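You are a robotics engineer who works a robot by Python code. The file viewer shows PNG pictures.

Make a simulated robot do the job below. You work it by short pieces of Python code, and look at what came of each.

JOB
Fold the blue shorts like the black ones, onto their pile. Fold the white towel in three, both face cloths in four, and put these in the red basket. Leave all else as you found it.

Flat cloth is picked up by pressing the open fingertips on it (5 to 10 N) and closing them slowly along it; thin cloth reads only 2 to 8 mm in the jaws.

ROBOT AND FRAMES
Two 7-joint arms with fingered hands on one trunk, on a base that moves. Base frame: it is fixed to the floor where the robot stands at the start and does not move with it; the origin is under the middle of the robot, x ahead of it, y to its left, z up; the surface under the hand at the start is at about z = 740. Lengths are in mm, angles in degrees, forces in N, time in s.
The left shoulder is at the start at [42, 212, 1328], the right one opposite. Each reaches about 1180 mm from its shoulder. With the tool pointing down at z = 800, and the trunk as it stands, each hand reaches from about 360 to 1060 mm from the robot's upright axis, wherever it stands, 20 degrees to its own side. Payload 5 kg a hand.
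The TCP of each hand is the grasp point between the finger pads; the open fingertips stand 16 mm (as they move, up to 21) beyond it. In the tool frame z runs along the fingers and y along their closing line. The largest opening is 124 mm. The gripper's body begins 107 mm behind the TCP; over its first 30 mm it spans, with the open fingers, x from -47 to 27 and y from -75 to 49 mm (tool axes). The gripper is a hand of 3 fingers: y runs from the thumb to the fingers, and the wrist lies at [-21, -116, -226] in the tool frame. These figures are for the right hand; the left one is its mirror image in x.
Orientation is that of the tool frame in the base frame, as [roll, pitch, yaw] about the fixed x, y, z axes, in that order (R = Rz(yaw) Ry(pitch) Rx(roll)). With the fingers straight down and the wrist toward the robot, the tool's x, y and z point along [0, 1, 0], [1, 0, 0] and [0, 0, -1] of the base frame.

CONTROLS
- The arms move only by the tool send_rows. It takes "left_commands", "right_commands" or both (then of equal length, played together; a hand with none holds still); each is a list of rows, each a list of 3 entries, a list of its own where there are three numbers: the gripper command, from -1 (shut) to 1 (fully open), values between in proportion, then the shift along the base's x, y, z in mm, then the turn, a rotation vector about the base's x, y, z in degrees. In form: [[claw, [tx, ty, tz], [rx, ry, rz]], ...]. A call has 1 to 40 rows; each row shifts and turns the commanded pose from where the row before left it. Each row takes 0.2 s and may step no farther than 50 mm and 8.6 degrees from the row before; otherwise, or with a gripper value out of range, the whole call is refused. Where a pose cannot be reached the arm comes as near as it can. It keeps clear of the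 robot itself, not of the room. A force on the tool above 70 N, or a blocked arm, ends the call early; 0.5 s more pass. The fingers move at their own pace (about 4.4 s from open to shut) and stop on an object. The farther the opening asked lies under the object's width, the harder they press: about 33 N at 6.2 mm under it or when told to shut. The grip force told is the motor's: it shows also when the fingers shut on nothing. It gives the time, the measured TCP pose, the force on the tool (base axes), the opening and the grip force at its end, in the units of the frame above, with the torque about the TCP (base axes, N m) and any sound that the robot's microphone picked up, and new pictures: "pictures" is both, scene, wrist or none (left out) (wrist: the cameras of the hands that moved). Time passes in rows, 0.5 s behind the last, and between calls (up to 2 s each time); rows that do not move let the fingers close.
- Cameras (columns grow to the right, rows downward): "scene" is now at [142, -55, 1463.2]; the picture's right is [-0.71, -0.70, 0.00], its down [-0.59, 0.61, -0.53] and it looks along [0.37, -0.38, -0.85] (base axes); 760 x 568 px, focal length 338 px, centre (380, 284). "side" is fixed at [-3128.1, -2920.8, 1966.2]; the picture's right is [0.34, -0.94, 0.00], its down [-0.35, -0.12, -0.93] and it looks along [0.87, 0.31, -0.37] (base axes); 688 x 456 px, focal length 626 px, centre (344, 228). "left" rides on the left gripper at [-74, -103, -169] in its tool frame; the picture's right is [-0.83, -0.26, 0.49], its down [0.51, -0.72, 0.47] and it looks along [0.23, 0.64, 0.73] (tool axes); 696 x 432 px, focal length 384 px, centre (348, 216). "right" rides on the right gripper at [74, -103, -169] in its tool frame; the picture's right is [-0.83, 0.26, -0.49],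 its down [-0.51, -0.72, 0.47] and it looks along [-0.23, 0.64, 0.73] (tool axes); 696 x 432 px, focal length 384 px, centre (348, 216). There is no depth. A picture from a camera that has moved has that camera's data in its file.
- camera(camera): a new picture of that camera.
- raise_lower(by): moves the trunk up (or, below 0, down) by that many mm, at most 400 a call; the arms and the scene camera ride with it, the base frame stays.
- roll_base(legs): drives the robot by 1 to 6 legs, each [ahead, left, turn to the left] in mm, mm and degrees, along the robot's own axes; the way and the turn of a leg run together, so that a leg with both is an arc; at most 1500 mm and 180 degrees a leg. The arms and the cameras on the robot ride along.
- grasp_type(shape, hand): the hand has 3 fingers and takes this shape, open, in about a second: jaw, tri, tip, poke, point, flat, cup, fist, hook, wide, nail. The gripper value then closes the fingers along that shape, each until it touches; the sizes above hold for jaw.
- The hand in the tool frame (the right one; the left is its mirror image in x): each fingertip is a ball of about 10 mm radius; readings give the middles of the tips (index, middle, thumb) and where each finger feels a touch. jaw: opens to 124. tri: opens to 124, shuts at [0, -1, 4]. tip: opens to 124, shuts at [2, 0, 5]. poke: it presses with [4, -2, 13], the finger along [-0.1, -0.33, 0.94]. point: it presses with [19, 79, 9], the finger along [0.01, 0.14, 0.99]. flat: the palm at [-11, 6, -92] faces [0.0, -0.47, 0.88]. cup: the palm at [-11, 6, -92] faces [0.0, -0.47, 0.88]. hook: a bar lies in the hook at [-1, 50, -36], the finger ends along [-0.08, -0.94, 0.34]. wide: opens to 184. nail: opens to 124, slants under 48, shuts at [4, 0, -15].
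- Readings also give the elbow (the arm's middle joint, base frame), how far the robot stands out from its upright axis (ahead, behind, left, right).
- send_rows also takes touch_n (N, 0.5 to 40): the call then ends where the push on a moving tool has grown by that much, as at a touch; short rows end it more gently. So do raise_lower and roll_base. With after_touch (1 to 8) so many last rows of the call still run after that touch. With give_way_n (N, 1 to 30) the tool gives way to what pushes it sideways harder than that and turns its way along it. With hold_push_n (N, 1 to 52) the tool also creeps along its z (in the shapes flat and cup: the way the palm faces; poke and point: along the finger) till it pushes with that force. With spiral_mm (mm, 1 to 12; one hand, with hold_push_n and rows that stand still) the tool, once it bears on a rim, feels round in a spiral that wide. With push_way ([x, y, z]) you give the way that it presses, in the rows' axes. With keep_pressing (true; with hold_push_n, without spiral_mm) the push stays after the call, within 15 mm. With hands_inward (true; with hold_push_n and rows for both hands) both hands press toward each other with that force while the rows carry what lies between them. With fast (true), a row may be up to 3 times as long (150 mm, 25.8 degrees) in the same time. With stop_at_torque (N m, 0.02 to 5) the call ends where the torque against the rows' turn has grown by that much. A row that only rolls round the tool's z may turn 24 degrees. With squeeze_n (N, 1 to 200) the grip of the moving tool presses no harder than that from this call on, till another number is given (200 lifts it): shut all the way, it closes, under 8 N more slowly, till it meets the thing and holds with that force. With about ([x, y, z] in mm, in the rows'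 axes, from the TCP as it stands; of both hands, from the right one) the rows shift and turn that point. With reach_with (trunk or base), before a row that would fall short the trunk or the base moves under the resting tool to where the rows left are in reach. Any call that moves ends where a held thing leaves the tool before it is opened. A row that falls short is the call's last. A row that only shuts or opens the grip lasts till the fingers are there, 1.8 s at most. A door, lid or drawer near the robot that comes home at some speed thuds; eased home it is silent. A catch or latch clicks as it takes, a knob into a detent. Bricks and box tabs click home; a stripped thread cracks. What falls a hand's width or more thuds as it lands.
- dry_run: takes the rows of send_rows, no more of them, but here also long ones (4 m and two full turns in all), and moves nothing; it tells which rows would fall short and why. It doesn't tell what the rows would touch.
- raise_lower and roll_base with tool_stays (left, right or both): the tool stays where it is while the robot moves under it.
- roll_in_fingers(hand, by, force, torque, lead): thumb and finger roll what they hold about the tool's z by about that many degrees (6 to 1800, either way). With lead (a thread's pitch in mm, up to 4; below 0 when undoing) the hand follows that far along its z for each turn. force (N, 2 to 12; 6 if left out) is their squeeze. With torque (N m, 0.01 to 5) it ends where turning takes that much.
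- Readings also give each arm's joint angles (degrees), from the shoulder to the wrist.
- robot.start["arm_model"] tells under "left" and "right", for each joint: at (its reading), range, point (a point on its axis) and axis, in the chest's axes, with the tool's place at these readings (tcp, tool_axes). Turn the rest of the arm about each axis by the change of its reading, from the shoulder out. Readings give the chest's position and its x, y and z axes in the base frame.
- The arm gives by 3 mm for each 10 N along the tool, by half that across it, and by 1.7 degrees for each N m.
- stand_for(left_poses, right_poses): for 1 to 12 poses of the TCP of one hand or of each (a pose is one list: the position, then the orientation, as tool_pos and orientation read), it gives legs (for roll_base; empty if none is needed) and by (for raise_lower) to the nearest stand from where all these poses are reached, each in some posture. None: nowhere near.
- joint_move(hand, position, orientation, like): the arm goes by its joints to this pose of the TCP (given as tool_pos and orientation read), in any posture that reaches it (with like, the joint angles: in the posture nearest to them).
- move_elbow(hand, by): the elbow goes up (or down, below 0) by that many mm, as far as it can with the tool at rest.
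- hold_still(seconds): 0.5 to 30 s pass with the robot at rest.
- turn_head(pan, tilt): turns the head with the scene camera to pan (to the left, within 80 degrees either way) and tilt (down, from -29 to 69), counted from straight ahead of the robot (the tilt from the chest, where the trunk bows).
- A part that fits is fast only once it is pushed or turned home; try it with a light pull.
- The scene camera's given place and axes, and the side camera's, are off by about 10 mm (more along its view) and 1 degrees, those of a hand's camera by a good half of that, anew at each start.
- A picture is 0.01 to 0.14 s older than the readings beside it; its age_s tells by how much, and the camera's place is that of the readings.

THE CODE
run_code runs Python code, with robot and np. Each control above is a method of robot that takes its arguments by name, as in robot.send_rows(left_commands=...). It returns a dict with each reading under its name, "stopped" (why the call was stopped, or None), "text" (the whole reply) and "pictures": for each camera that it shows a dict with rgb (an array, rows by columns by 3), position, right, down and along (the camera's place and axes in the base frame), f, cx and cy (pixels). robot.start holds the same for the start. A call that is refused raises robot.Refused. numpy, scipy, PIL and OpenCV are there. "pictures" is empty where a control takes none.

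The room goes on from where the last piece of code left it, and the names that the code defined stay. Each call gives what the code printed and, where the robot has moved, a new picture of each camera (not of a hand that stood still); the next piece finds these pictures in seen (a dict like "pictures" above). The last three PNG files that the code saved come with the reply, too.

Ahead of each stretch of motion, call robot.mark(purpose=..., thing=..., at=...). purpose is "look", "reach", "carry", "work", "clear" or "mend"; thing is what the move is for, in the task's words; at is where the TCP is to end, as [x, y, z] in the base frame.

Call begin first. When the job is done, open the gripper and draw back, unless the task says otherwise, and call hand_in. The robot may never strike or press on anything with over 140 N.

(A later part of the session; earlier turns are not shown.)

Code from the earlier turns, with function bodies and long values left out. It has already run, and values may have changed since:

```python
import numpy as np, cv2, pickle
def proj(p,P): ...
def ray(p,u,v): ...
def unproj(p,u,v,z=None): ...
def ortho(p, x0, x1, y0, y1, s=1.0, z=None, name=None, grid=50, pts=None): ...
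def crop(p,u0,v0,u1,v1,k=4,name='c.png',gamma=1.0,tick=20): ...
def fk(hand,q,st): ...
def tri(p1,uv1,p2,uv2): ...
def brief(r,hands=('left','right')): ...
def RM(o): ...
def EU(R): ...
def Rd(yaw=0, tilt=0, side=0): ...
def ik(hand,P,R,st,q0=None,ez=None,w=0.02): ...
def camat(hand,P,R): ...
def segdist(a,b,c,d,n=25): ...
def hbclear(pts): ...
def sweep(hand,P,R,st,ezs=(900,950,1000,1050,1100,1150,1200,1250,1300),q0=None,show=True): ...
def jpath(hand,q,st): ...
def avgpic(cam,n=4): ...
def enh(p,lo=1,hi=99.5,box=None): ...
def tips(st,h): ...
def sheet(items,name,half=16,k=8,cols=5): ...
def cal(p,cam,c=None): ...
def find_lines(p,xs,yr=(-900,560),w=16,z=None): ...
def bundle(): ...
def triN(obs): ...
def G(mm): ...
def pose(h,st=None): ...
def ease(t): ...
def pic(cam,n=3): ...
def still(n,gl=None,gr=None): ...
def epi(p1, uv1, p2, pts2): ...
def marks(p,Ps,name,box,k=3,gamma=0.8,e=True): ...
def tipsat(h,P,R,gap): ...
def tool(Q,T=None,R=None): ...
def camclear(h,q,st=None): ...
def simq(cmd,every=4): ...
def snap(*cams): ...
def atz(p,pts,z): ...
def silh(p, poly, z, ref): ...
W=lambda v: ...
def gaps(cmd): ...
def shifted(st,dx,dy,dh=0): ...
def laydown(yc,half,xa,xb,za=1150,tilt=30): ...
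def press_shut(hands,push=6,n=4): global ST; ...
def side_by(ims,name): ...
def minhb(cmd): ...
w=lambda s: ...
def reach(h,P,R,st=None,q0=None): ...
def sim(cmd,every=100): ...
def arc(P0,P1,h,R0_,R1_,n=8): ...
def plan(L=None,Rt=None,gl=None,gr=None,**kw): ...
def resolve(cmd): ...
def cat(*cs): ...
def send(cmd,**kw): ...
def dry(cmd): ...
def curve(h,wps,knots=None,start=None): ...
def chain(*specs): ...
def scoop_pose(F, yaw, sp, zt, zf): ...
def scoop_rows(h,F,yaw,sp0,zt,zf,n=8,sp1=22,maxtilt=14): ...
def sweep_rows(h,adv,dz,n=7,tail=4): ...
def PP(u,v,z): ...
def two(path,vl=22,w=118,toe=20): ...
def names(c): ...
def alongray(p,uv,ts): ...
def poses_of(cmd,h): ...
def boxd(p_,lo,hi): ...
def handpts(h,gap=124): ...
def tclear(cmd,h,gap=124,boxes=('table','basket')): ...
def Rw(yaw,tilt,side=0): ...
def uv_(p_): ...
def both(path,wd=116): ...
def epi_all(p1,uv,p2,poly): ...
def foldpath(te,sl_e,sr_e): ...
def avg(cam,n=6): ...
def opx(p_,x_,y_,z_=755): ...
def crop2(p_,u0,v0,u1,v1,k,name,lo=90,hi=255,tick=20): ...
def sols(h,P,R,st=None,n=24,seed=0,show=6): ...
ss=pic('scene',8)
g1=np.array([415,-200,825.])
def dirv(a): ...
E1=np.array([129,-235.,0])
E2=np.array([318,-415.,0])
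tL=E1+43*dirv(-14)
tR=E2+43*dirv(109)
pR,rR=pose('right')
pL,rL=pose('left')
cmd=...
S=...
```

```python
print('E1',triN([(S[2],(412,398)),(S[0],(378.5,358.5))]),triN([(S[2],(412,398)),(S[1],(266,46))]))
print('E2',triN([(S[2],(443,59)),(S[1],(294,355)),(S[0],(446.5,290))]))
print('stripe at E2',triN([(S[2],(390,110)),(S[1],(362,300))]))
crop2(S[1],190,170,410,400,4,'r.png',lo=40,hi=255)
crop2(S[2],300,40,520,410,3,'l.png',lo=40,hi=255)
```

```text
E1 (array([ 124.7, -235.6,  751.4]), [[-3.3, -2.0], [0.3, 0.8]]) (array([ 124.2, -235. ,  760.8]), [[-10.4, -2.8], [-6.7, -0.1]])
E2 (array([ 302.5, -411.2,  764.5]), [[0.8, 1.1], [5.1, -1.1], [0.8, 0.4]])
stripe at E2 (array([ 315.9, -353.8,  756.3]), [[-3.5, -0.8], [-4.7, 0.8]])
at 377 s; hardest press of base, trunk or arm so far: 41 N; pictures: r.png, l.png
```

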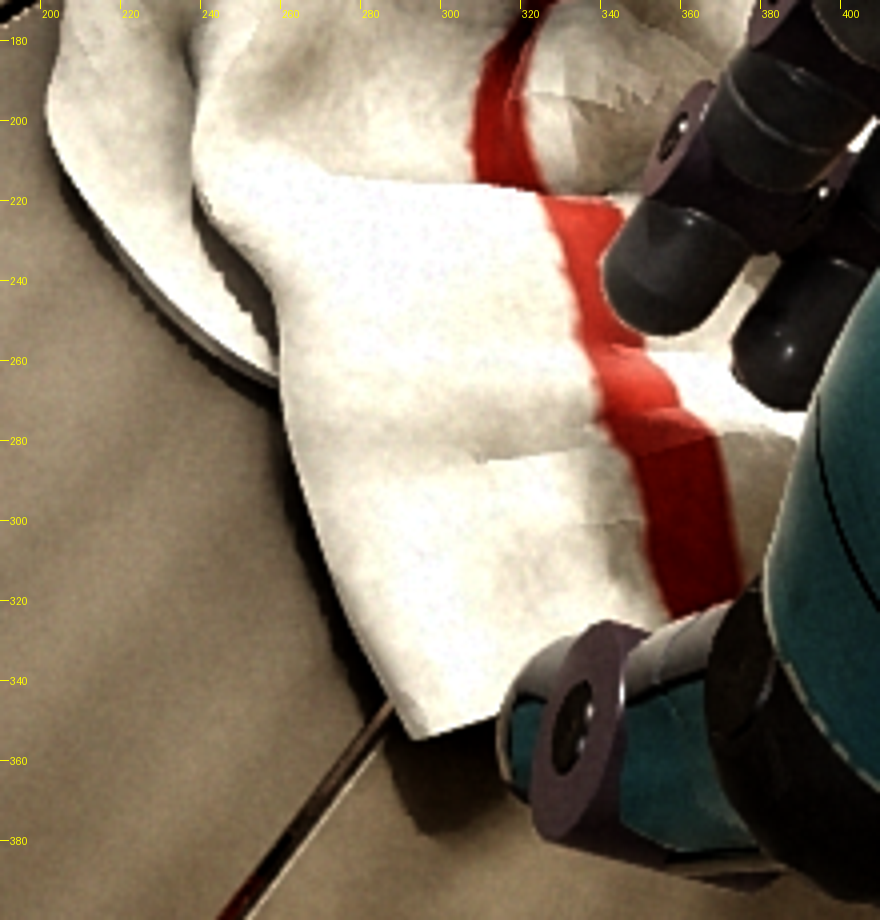

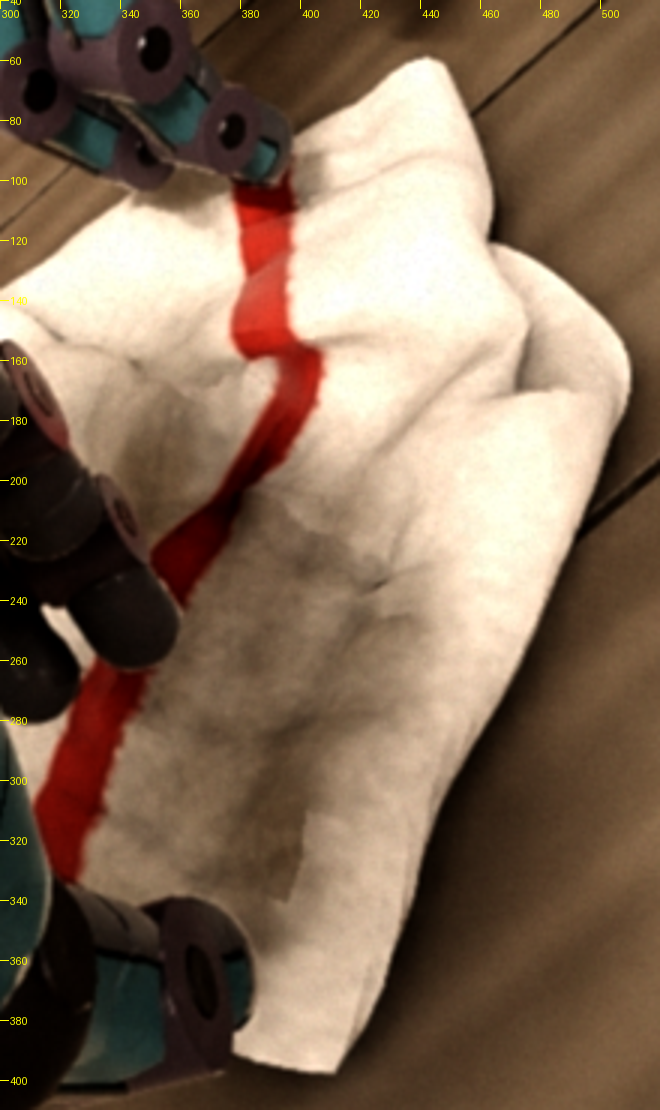

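```python
E1=np.array([124.5,-235.5,0]); E2=np.array([302.5,-411.,0])
tL=E1+19.5*dirv(-14); tR=E2+16*dirv(96)
cmd=plan(L=[(tL+[2,0,785],Rw(-14,0)),(tL+[0,0,759],Rw(-14,0))],Rt=[(tR+[0,0,795],Rw(98,0)),(tR+[0,0,759],Rw(96,0))],gl=G(46),gr=G(44),v=13)
if sim(cmd,20):
    robot.mark(purpose='reach',thing='white towel',at=[float(tR[0]),float(tR[1]),756])
    send(cmd)
    S0=snap('right','left')
    press_shut(['left','right'],7)
    S=snap('scene','right','left')
    side_by([crop2(S0[0],230,200,450,420,2,'a.png',lo=0),crop2(S[1],230,200,450,420,2,'a.png',lo=0),crop2(S0[1],260,200,480,420,2,'a.png',lo=0),crop2(S[2],260,200,480,420,2,'a.png',lo=0)],'a.png')
```

```text
left 8 [ 143. -240.  759.] [ 72.  39. -98. 120.  12. -72.  84.] elb [  -7.  237. 1088.]
   right 8 [ 301. -395.  759.] [  87.   42. -100.   82.  118.  -47.  -76.] elb [  25. -754. 1185.]
  rows 9 {'err': 0, 'hb': 255, 'arms': 100, 'cam': 41, 'low': 188}
t 379.5 stopped: None | base [-370.0, -247.9, -0.0] chest [-345.6, -244.9, 1333.2]
  left pos [142.7, -240.5, 759.4] ori [-179.9, 0.0, 76.0] F [0.5, 0.2, 1.9] gap 45.1 gf 0.1 elb [-7.0, 237.2, 1090.1] q [71.6, 38.5, -98.5, 120.1, 12.1, -71.7, 83.5]
  right pos [300.7, -394.1, 762.6] ori [179.7, -0.1, -174.1] F [-1.6, 0.0, 8.8] gap 44.4 gf 0.1 elb [24.1, -753.0, 1185.0] q [86.4, 42.4, -99.8, 81.3, 117.9, -47.6, -76.4]
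  > left joints allow a turn about the tool's z of: [70.0, -60.0]
  > right joints allow a turn about the tool's z of: [30.0, -130.0]
  > hardest press of base, trunk or arm so far: 41 N
  > stops so far: 1
t 383.5 stopped: None | base [-370.0, -247.9, -0.0] chest [-345.9, -244.8, 1333.1]
  left pos [142.8, -240.5, 758.6] ori [180.0, 0.0, 75.9] F [-1.2, 0.8, 8.7] gap 0.0 gf 33.3 elb [-8.1, 236.0, 1089.1] q [71.5, 38.5, -98.4, 119.9, 12.0, -71.6, 83.4]
  right pos [299.9, -394.5, 763.4] ori [179.9, 0.0, -174.1] F [-1.6, 1.3, 5.7] gap 0.0 gf 32.8 elb [23.9, -753.8, 1186.0] q [86.6, 42.5, -99.9, 81.7, 117.4, -47.5, -76.0]
  > left joints allow a turn about the tool's z of: [70.0, -60.0]
  > right joints allow a turn about the tool's z of: [30.0, -130.0]
  > hardest press of base, trunk or arm so far: 41 N
  > stops so far: 1
  tips [[-6.9, 6.4, 4.5], [16.3, -0.4, 3.4], [0.5, -12.4, 4.1]]
  tips [[7.3, 9.4, 5.1], [-18.8, 4.9, 5.7], [-1.7, -11.9, 4.2]]
at 383 s; hardest press of base, trunk or arm so far: 41 N; pictures: scene, right, left, side, a.png
```

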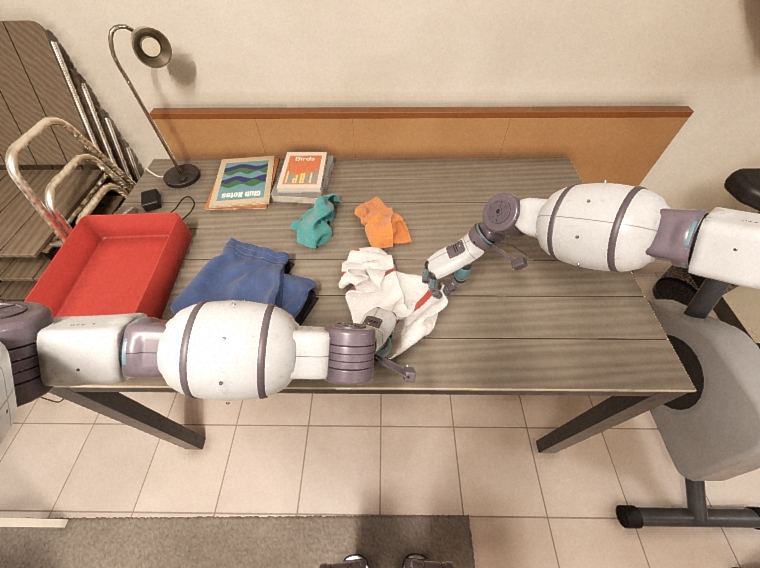

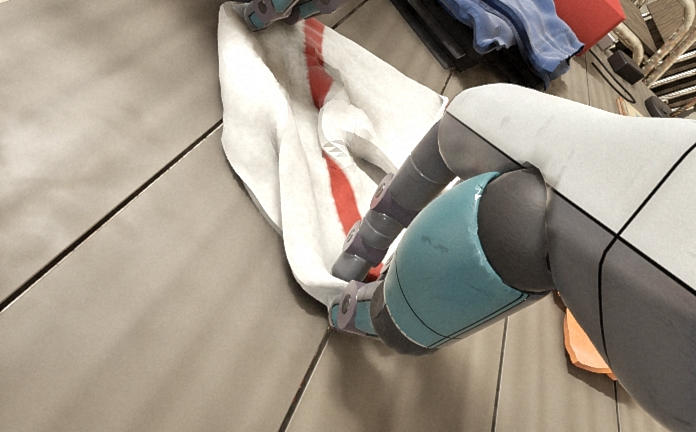

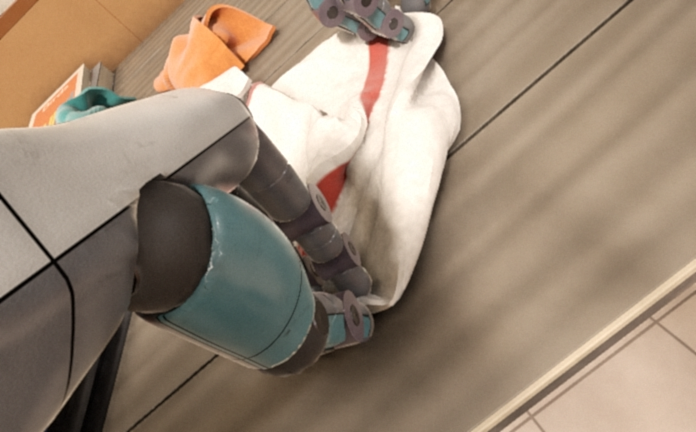

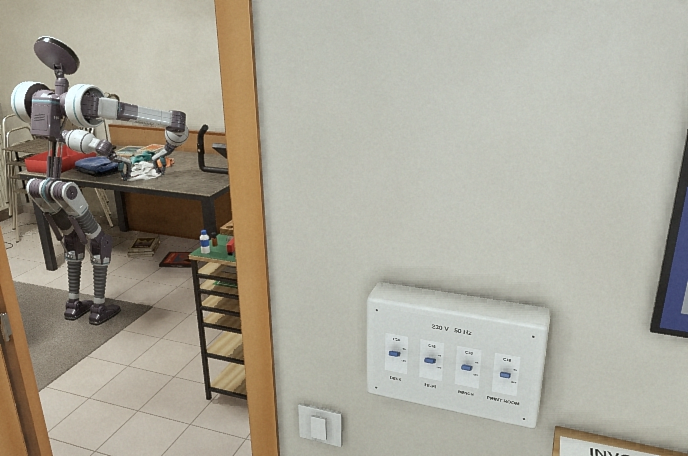

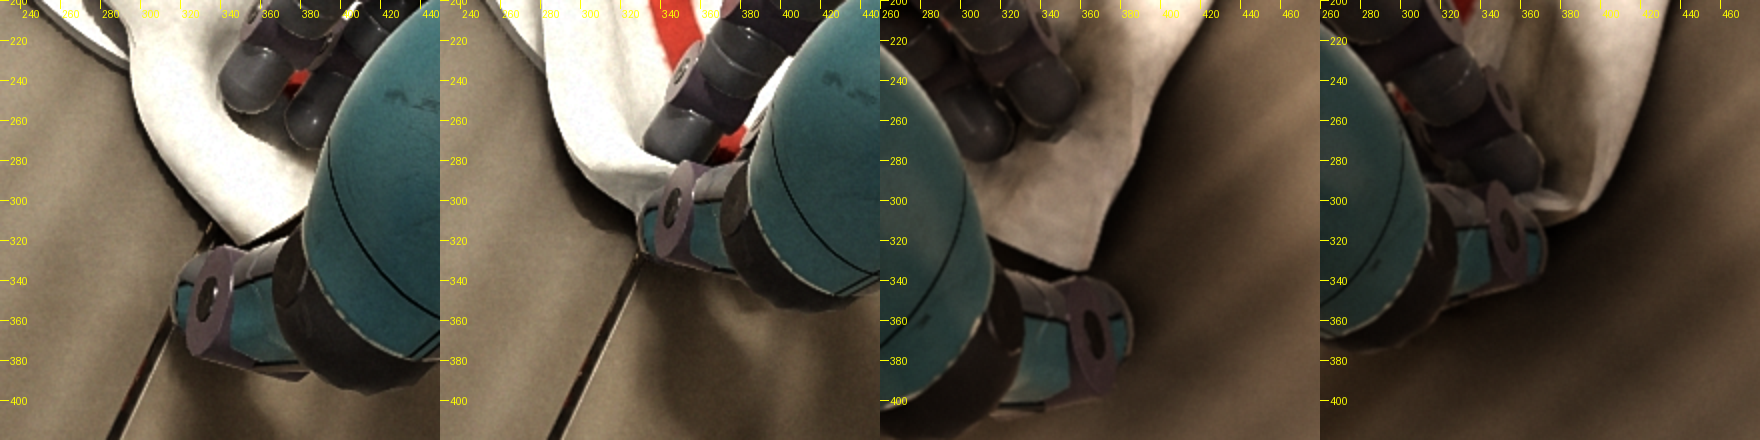

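```python
cmd=plan(L=[((152,-235,810),Rw(-14,0,-2)),((215,-190,930),Rw(-14,8,-16))],Rt=[((297,-400,812),Rw(90,0,0)),((275,-415,930),Rw(48,4,14))],v=24)
if sim(cmd,4):
    print(gaps(cmd))
    robot.mark(purpose='work',thing='white towel',at=[275,-415,930])
    send(cmd)
    S=snap('scene','right','left'); crop2(S[0],300,200,500,380,4,'c.png',lo=0,hi=255,tick=10)
```

```text
left 3 [ 151. -236.  805.] [ 75.  41. -96. 124.  17. -72.  82.] elb [  -5.  252. 1114.]
   right 3 [ 295. -402.  829.] [  92.   48. -101.   90.  115.  -44.  -61.] elb [   5. -789. 1228.]
   left 7 [ 178. -217.  876.] [ 78.  48. -92. 128.  20. -63.  82.] elb [ -27.  299. 1154.]
   right 7 [ 285. -411.  903.] [  98.   55. -104.  100.  112.  -37.  -36.] elb [ -29. -828. 1271.]
   left 11 [ 213. -191.  928.] [ 80.  55. -89. 128.  25. -53.  81.] elb [ -53.  335. 1187.]
   right 11 [ 276. -415.  930.] [ 103.   59. -108.  106.  104.  -30.  -11.] elb [ -52. -849. 1295.]
   left 12 [ 215. -190.  930.] [ 80.  55. -89. 128.  25. -52.  81.] elb [ -54.  337. 1189.]
   right 12 [ 275. -415.  930.] [ 103.   59. -109.  106.  103.  -29.  -10.] elb [ -53. -849. 1296.]
  rows 13 {'err': 0, 'hb': 187, 'arms': 130, 'cam': 37, 'low': 191}
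[220. 221. 222. 222. 222. 222. 222. 223. 225. 227. 230. 232. 233.]
t 386.5 stopped: None | base [-369.9, -247.9, -0.0] chest [-344.1, -245.0, 1332.6]
  left pos [215.3, -189.8, 927.2] ori [172.1, 15.9, 73.9] F [0.0, 0.0, -0.5] gap 0.0 gf 33.0 elb [-53.9, 337.1, 1185.9] q [79.9, 54.8, -88.0, 127.7, 25.9, -52.3, 80.3]
  right pos [275.7, -415.6, 926.4] ori [176.0, -14.2, 138.9] F [-0.2, 0.6, -0.3] gap 0.0 gf 32.7 elb [-51.8, -849.8, 1292.9] q [103.0, 59.0, -108.3, 106.0, 103.2, -29.3, -10.1]
  > left joints allow a turn about the tool's z of: [60.0, -110.0]
  > right joints allow a turn about the tool's z of: [0.0, -170.0]
  > hardest press of base, trunk or arm so far: 41 N
  > stops so far: 1
at 387 s; hardest press of base, trunk or arm so far: 41 N; pictures: scene, right, left, side, c.png
```

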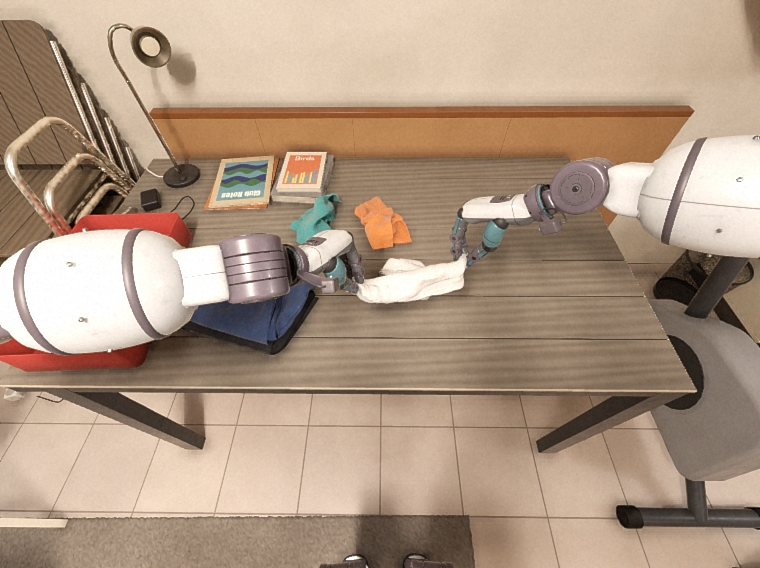

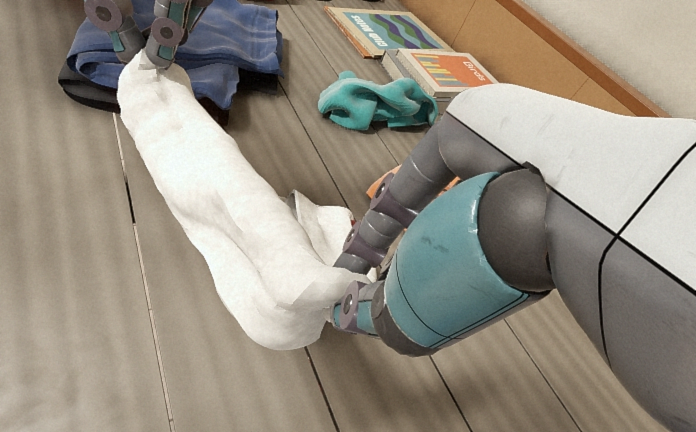

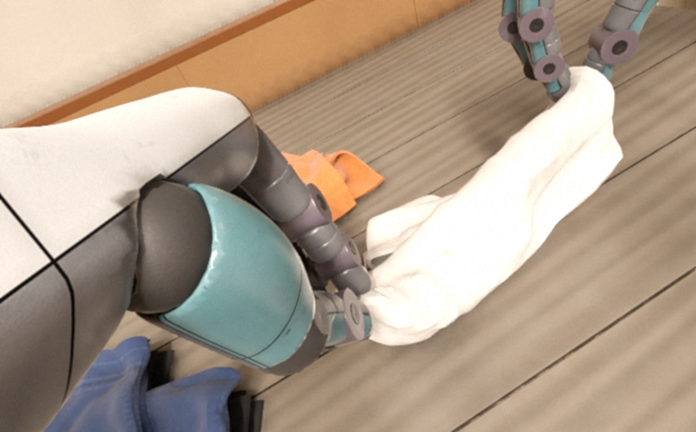

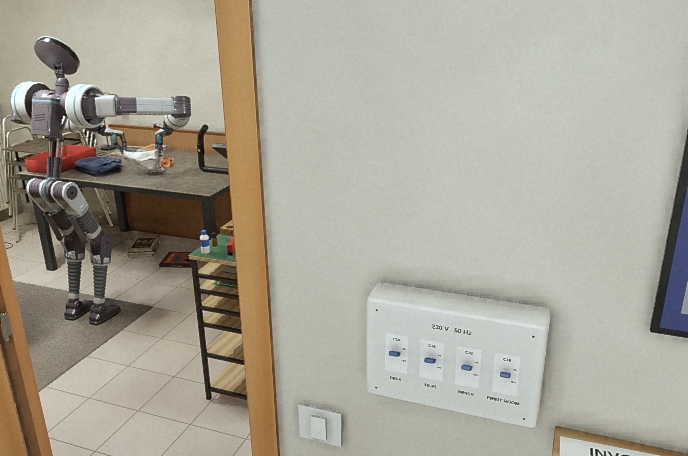

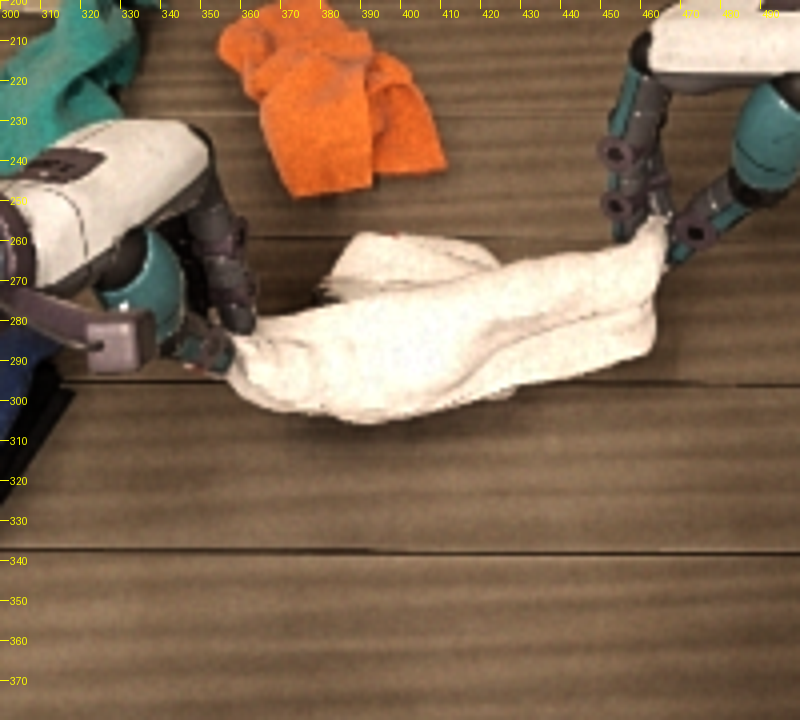

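```python
cmd=plan(L=[((265,-160,1100),Rw(-12,20,-28)),((320,-145,1285),Rw(-10,28,-35))],Rt=[((285,-412,1100),Rw(25,18,26)),((320,-415,1285),Rw(10,28,35))],v=30)
if sim(cmd,5):
    print(gaps(cmd))
    robot.mark(purpose='work',thing='white towel',at=[320,-415,1285])
    send(cmd)
    S=snap('scene','right','left'); crop2(S[0],250,40,530,340,3,'c.png',lo=0,hi=255,tick=10)
```

```text
left 4 [ 238. -174. 1007.] [ 83.  60. -84. 130.  30. -45.  80.] elb [ -77.  364. 1219.]
   right 4 [ 278. -413. 1008.] [ 107.   65. -107.  113.   99.  -24.    4.] elb [ -92. -876. 1315.]
   left 9 [ 279. -155. 1148.] [ 91.  65. -79. 129.  41. -36.  78.] elb [ -99.  386. 1268.]
   right 9 [ 291. -412. 1149.] [ 114.   72. -103.  121.   80.  -20.   38.] elb [-142. -900. 1339.]
   left 14 [ 316. -146. 1272.] [101.  65. -76. 125.  54. -33.  71.] elb [ -93.  386. 1307.]
   right 14 [ 317. -415. 1272.] [118.  73. -95. 122.  70. -22.  58.] elb [-150. -903. 1354.]
   left 16 [ 320. -145. 1285.] [102.  65. -75. 124.  56. -33.  71.] elb [ -91.  386. 1311.]
   right 16 [ 320. -415. 1285.] [118.  72. -94. 122.  68. -23.  60.] elb [-150. -902. 1356.]
  rows 17 {'err': 0, 'hb': 180, 'arms': 169, 'cam': 42, 'low': 323}
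[234. 235. 237. 239. 243. 246. 249. 252. 255. 258. 260. 263. 266. 268.
 269. 270. 270.]
t 390.4 stopped: None | base [-370.0, -247.9, -0.0] chest [-344.2, -244.9, 1332.5]
  left pos [320.4, -145.4, 1284.7] ori [147.0, 30.2, 62.1] F [0.0, -2.4, -0.3] gap 0.0 gf 33.2 elb [-90.8, 385.1, 1311.1] q [101.8, 64.9, -75.4, 123.9, 55.2, -33.2, 71.2]
  right pos [320.0, -414.4, 1286.4] ori [147.1, -30.3, 118.2] F [-0.1, 3.1, -0.8] gap 0.0 gf 33.4 elb [-149.2, -901.8, 1359.0] q [119.3, 72.3, -95.6, 121.7, 68.4, -22.7, 60.8]
  > left joints allow a turn about the tool's z of: [10.0, -120.0]
  > right joints allow a turn about the tool's z of: [140.0, 0.0]
  > hardest press of base, trunk or arm so far: 41 N
  > stops so far: 1
at 391 s; hardest press of base, trunk or arm so far: 41 N; pictures: scene, right, left, side, c.png
```

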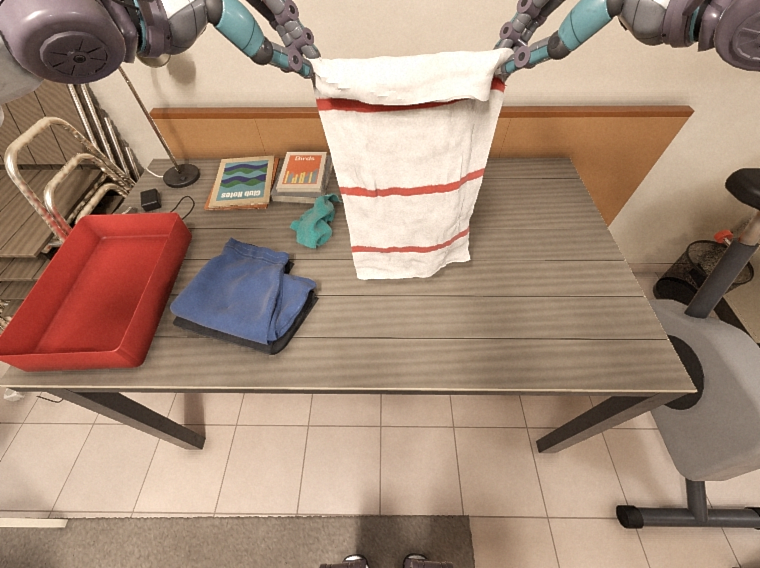

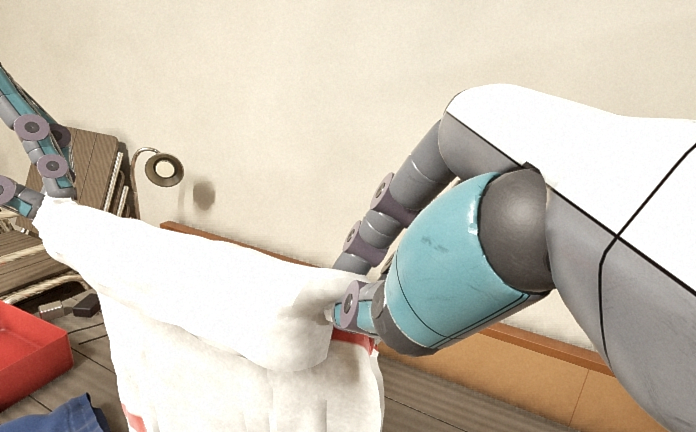

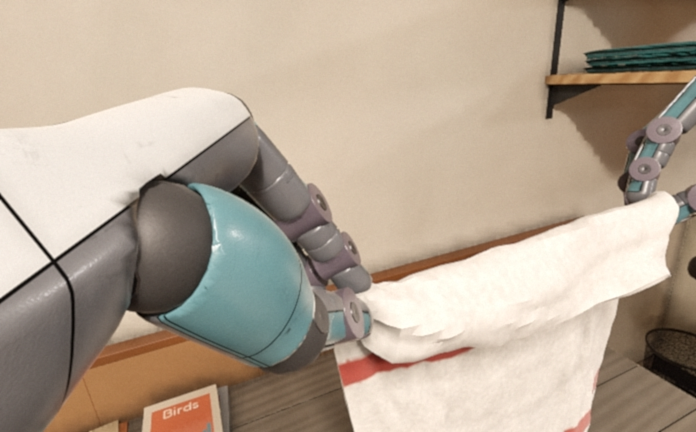

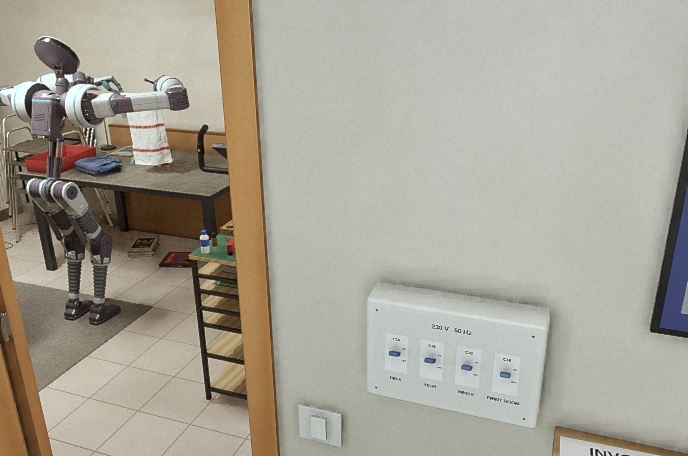

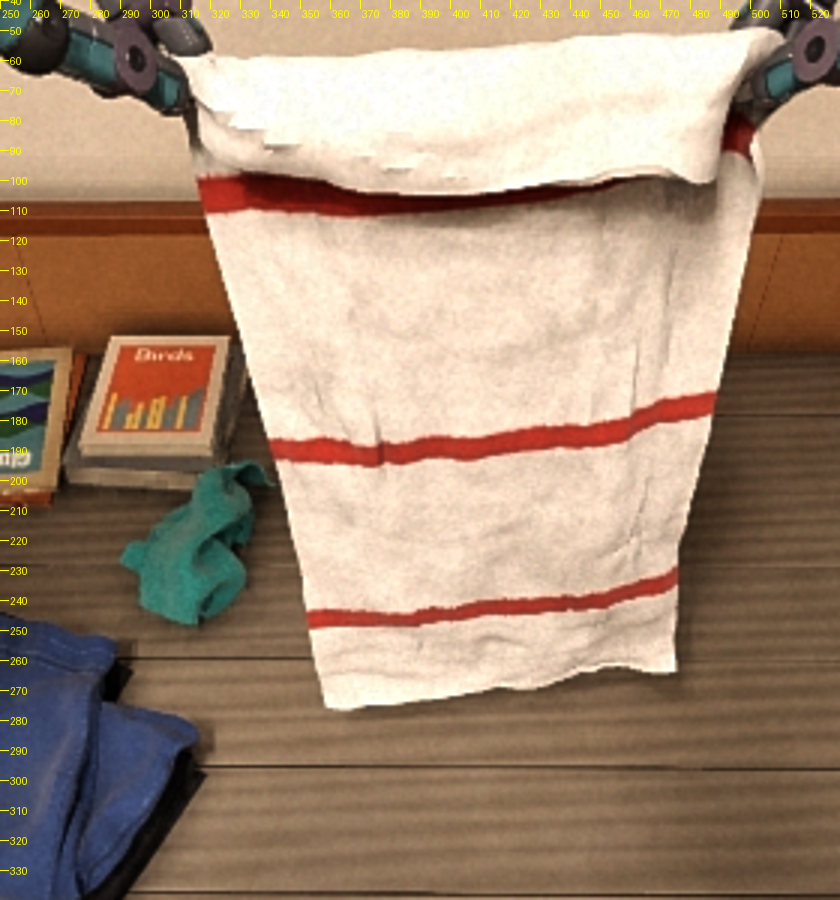

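```python
def onx(p_,u_,v_,x_):
    a,b=alongray(p_,(u_,v_),(0,1)); return a+(b-a)*(x_-a[0])/(b[0]-a[0])
ss=pic('scene',6)
for nm,uv in [('topL',(315,59)),('topM',(400,57)),('topR',(495,50)),('valM',(400,105)),('valR',(487,100)),('s1L',(317,104.5)),('s1R',(496,85)),('s2L',(341,189.5)),('s2M',(410,187)),('s2R',(487,174)),('s3L',(353,246)),('s3M',(415,242.5)),('s3R',(475,233)),('botL',(358,276)),('botM',(415,269.5)),('botR',(475,263.5))]:
    print(nm,np.round(onx(ss,*uv,325)),np.round(onx(ss,*uv,345)))
sd=robot.camera(camera='side')['pictures']['side']; crop(sd,110,80,200,180,k=9,name='s.png',tick=10)
for z_ in (1285,1100,950,800,750): print(z_,[np.round(proj(sd,[x_,y_,z_])[0],1).tolist() for x_,y_ in [(325,-140),(325,-420)]])
print(np.round(proj(sd,[52,-925,738])[0]))
```

```text
topL [ 325. -157. 1280.] [ 345. -154. 1273.]
topM [ 325. -272. 1281.] [ 345. -273. 1274.]
topR [ 325. -398. 1288.] [ 345. -404. 1281.]
valM [ 325. -274. 1218.] [ 345. -276. 1208.]
valR [ 325. -403. 1223.] [ 345. -410. 1214.]
s1L [ 325. -151. 1220.] [ 345. -147. 1211.]
s1R [ 325. -411. 1244.] [ 345. -418. 1235.]
s2L [ 325. -171. 1065.] [ 345. -168. 1049.]
s2M [ 325. -299. 1068.] [ 345. -301. 1053.]
s2R [ 325. -435. 1094.] [ 345. -443. 1080.]
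s3L [ 325. -182.  910.] [ 345. -179.  889.]
s3M [ 325. -319.  919.] [ 345. -323.  897.]
s3R [ 325. -446.  946.] [ 345. -454.  925.]
botL [ 325. -186.  801.] [ 345. -184.  775.]
botM [ 325. -327.  823.] [ 345. -330.  798.]
botR [ 325. -469.  843.] [ 345. -478.  819.]
1285 [[124.3, 89.8], [160.3, 92.2]]
1100 [[127.9, 117.6], [163.3, 120.5]]
950 [[130.7, 139.5], [165.7, 142.8]]
800 [[133.5, 160.8], [168.1, 164.6]]
750 [[134.3, 167.8], [168.8, 171.7]]
[213. 193.]
at 394 s; hardest press of base, trunk or arm so far: 41 N; pictures: s.png
```

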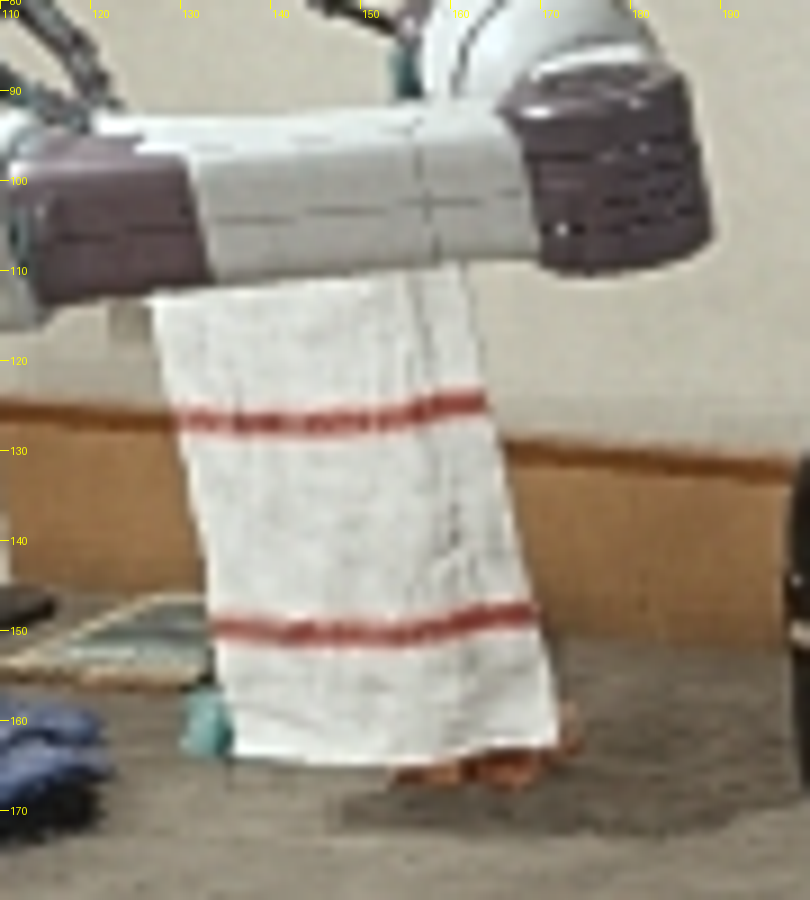

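```python
def twoT(path,yl=-152,yr=-416,off=22):
    L=[];Rt=[]
    for x_,z_,ang,tl,sd_ in path:
        L.append(((x_,yl,z_),Rw(-10,tl,-sd_)))
        Rt.append(((x_+off*np.cos(np.radians(ang)),yr,z_-off*np.sin(np.radians(ang))),Rw(10,tl,sd_)))
    return dict(L=L,Rt=Rt)
cmd=chain(dict(**twoT([(432,1258,90,22,35)]),v=18),dict(**twoT([(405,1222,88,24,35),(300,1115,82,28,33),(180,1000,72,32,30),(70,895,58,34,26),(5,830,42,34,22)]),v=26))
print(sim(cmd,5)); print(gaps(cmd))
```

```text
left 4 [ 376. -149. 1271.] [103.  60. -78. 115.  63. -32.  64.] elb [ -55.  363. 1313.]
   right 4 [ 376. -415. 1261.] [119.  67. -98. 113.  77. -21.  52.] elb [-107. -882. 1364.]
   left 9 [ 432. -152. 1258.] [104.  55. -80. 105.  71. -32.  55.] elb [ -19.  336. 1316.]
   right 9 [ 432. -416. 1236.] [117.  61. -98. 103.  89. -21.  41.] elb [ -65. -858. 1362.]
   left 14 [ 409. -152. 1226.] [100.  57. -79. 110.  63. -29.  61.] elb [ -36.  349. 1296.]
   right 14 [ 410. -416. 1205.] [114.  63. -99. 107.  78. -17.  49.] elb [ -81. -869. 1347.]
   left 19 [ 331. -152. 1145.] [ 85.  63. -74. 122.  37. -29.  77.] elb [ -89.  375. 1240.]
   right 19 [ 336. -416. 1125.] [ 94.  70. -86. 119.  43. -17.  73.] elb [-135. -895. 1281.]
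   left 24 [ 241. -152. 1058.] [ 64.  66. -66. 132.   8. -31.  91.] elb [-155.  392. 1183.]
   right 24 [ 248. -416. 1039.] [ 62.  74. -67. 128.   5. -18.  96.] elb [-204. -909. 1222.]
   left 29 [ 149. -152.  971.] [ 41.  67. -61. 138. -22. -33. 103.] elb [-225.  397. 1138.]
   right 29 [ 161. -416.  953.] [ 31.  75. -52. 133. -33. -22. 117.] elb [-268. -911. 1185.]
   left 34 [  60. -152.  885.] [ 23.  66. -62. 138. -49. -38. 112.] elb [-287.  390. 1104.]
   right 34 [  74. -416.  869.] [ 13.  73. -50. 133. -62. -30. 130.] elb [-316. -906. 1158.]
   left 39 [   9. -152.  834.] [ 16.  64. -64. 135. -61. -42. 114.] elb [-318.  381. 1084.]
   right 39 [  26. -416.  820.] [  7.  71. -53. 131. -71. -35. 130.] elb [-339. -898. 1139.]
   left 41 [   5. -152.  830.] [ 15.  63. -64. 135. -62. -42. 114.] elb [-321.  380. 1083.]
   right 41 [  21. -416.  815.] [  7.  70. -53. 131. -72. -36. 131.] elb [-341. -897. 1137.]
  rows 42 {'err': 0, 'hb': 148, 'arms': 216, 'cam': 40, 'low': 121}
True
[269. 268. 268. 267. 267. 266. 266. 265. 265. 265. 265. 265. 265. 265.
 265. 265. 265. 265. 265. 265. 265. 265. 265. 265. 265. 265. 265. 265.
 265. 265. 265. 265. 265. 265. 265. 265. 265. 265. 265. 265. 265. 265.]
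at 394 s; hardest press of base, trunk or arm so far: 41 N; pictures: none, as the robot has not moved
```

```python
for sds in [(30,28,18,10,6,5),(25,20,8,0,0,0)]:
    cmd=chain(dict(**twoT([(432,1258,90,22,sds[0])]),v=18),dict(**twoT([(405,1222,88,24,sds[1]),(300,1115,82,28,sds[2]),(180,1000,72,32,sds[3]),(70,895,58,34,sds[4]),(5,830,42,34,sds[5])]),v=26))
    print(sds,sim(cmd,14))
```

```text
left 13 [ 417. -152. 1237.] [103.  55. -80. 110.  59. -36.  63.] elb [ -23.  340. 1310.]
   right 13 [ 418. -416. 1216.] [116.  62. -99. 108.  69. -24.  56.] elb [ -72. -863. 1359.]
   left 27 [ 186. -152. 1006.] [ 70.  62. -84. 142. -11. -62.  92.] elb [-122.  373. 1173.]
   right 27 [ 196. -416.  988.] [ 76.  73. -93. 139. -16. -49. 100.] elb [-177. -903. 1234.]
   left 41 [   5. -152.  830.] [ 43.  58. -98. 138. -55. -74. 101.] elb [-208.  354. 1068.]
   right 41 [  21. -416.  815.] [  51.   68. -105.  136.  -58.  -68.  113.] elb [-217. -886. 1141.]
  rows 42 {'err': np.float64(1.4), 'hb': 147, 'arms': 177, 'cam': 7, 'low': 139}
(30, 28, 18, 10, 6, 5) True
   left 13 [ 417. -152. 1237.] [105.  54. -80. 111.  54. -43.  65.] elb [ -14.  332. 1318.]
   right 13 [ 418. -416. 1216.] [117.  61. -98. 110.  60. -31.  62.] elb [ -66. -858. 1364.]
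   left 27 [ 186. -152. 1006.] [ 78.  57. -92. 143. -11. -77.  89.] elb [ -72.  347. 1178.]
   right 27 [ 196. -416.  988.] [  85.   68. -102.  141.  -14.  -64.   95.] elb [-133. -887. 1238.]
   left 41 [   5. -152.  830.] [  50.   54. -107.  138.  -53.  -84.   98.] elb [-169.  335. 1061.]
   right 41 [  21. -416.  815.] [  60.   64. -116.  136.  -55.  -78.  110.] elb [-176. -871. 1136.]
  rows 42 {'err': np.float64(6.5), 'hb': 133, 'arms': 144, 'cam': 15, 'low': 141}
(25, 20, 8, 0, 0, 0) False
at 394 s; hardest press of base, trunk or arm so far: 41 N; pictures: none, as the robot has not moved
```

```python
YL,YR=-141,-405
cmd=chain(dict(**twoT([(432,1258,90,22,35)],YL,YR),v=20),dict(**twoT([(405,1222,88,24,35),(300,1115,82,28,33),(180,1000,72,32,30),(70,895,58,34,26),(5,830,42,34,22)],YL,YR),v=28))
if sim(cmd,50):
    robot.mark(purpose='work',thing='white towel',at=[21,YR,815])
    send(cmd)
    S=snap('scene','right','left'); ortho(S[0],0,520,-520,-40,s=1.8,z=744,name='o.png')
```

```text
left 37 [   5. -141.  830.] [ 13.  64. -62. 135. -63. -41. 116.] elb [-328.  385. 1091.]
   right 37 [  21. -405.  815.] [ 11.  70. -58. 131. -70. -38. 129.] elb [-329. -895. 1132.]
  rows 38 {'err': 0, 'hb': 144, 'arms': 216, 'cam': 43, 'low': 121}
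t 401.6 stopped: None | base [-369.9, -247.9, -0.0] chest [-344.2, -244.9, 1332.5]
  left pos [4.4, -140.3, 829.7] ori [144.0, 18.4, 67.1] F [0.1, -0.1, -0.5] gap 0.0 gf 33.3 elb [-322.9, 387.1, 1093.9] q [14.1, 65.0, -63.5, 134.8, -63.5, -41.5, 117.0]
  right pos [21.3, -405.5, 814.0] ori [144.0, -18.0, 112.5] F [0.0, 0.7, -0.1] gap 0.0 gf 32.9 elb [-319.0, -897.1, 1135.0] q [14.9, 70.4, -62.9, 131.0, -70.3, -39.3, 129.5]
  > left joints allow a turn about the tool's z of: [110.0, -130.0]
  > right joints allow a turn about the tool's z of: [150.0, -60.0]
  > hardest press of base, trunk or arm so far: 41 N
  > stops so far: 1
at 402 s; hardest press of base, trunk or arm so far: 41 N; pictures: scene, right, left, side, o.png
```

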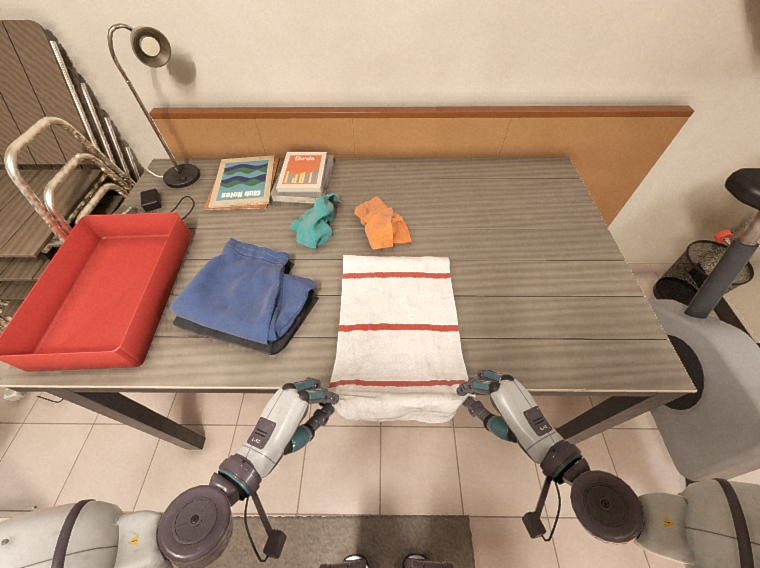

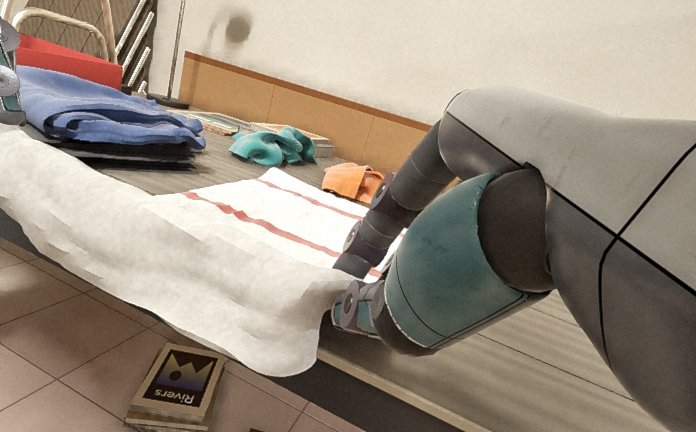

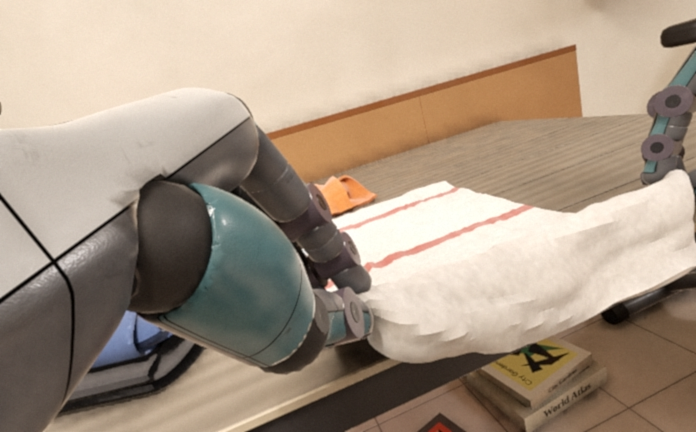

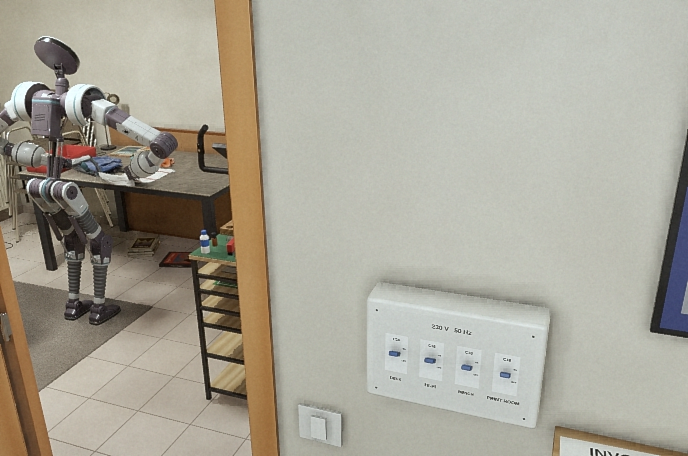

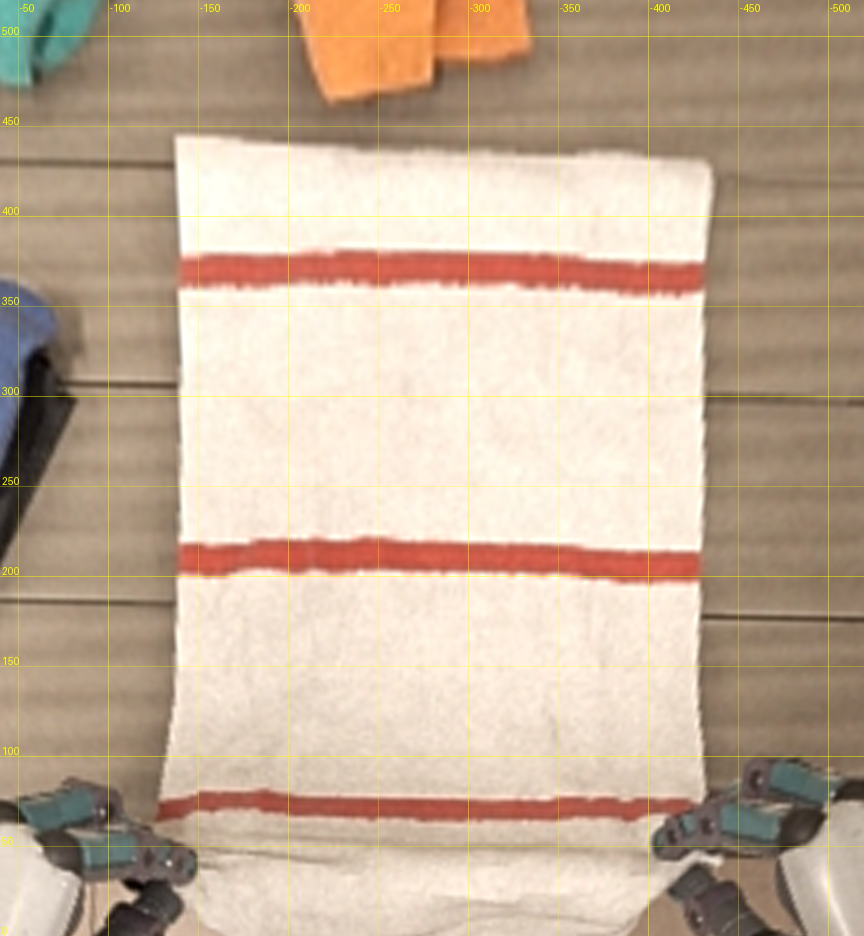

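```python
cmd=plan(**twoT([(-8,868,48,34,23),(-20,908,55,32,24)],YL,YR),v=14)
if sim(cmd,50):
    robot.mark(purpose='work',thing='white towel',at=[-7,YR,890])
    send(cmd)
    S=snap('scene','right','left'); ortho(S[0],0,520,-520,-40,s=1.8,z=744,name='o.png')
```

```text
left 7 [ -14. -139.  894.] [ 11.  70. -59. 143. -58. -41. 114.] elb [-329.  407. 1135.]
   right 7 [  -7. -405.  890.] [ 14.  79. -62. 142. -64. -41. 127.] elb [-316. -920. 1203.]
  rows 8 {'err': np.float64(15.4), 'hb': 253, 'arms': 217, 'cam': 38, 'low': 123}
at 402 s; hardest press of base, trunk or arm so far: 41 N; pictures: none, as the robot has not moved
```

```python
robot.mark(purpose='work',thing='white towel',at=[-54,YR,814])
ST=robot.roll_base(legs=[[-75,0,0]]); brief(ST)
S=snap('scene','right','left'); ortho(S[0],-60,480,-520,-40,s=1.8,z=744,name='o.png')
```

```text
t 403.4 stopped: None | base [-438.8, -243.1, -0.1] chest [-417.3, -245.0, 1332.5]
  left pos [-68.9, -140.3, 829.4] ori [144.1, 18.3, 67.1] F [0.3, -0.6, -0.3] gap 0.0 gf 33.1 elb [-397.0, 386.9, 1094.1] q [14.1, 65.0, -63.5, 134.8, -63.4, -41.5, 117.0]
  right pos [-52.2, -405.3, 813.8] ori [144.1, -18.0, 112.4] F [-0.1, 0.7, -0.3] gap 0.0 gf 33.7 elb [-393.0, -896.9, 1136.0] q [14.9, 70.4, -62.9, 131.0, -70.2, -39.3, 129.4]
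  > hardest press of base, trunk or arm so far: 41 N
  > stops so far: 1
at 404 s; hardest press of base, trunk or arm so far: 41 N; pictures: scene, right, left, side, o.png
```

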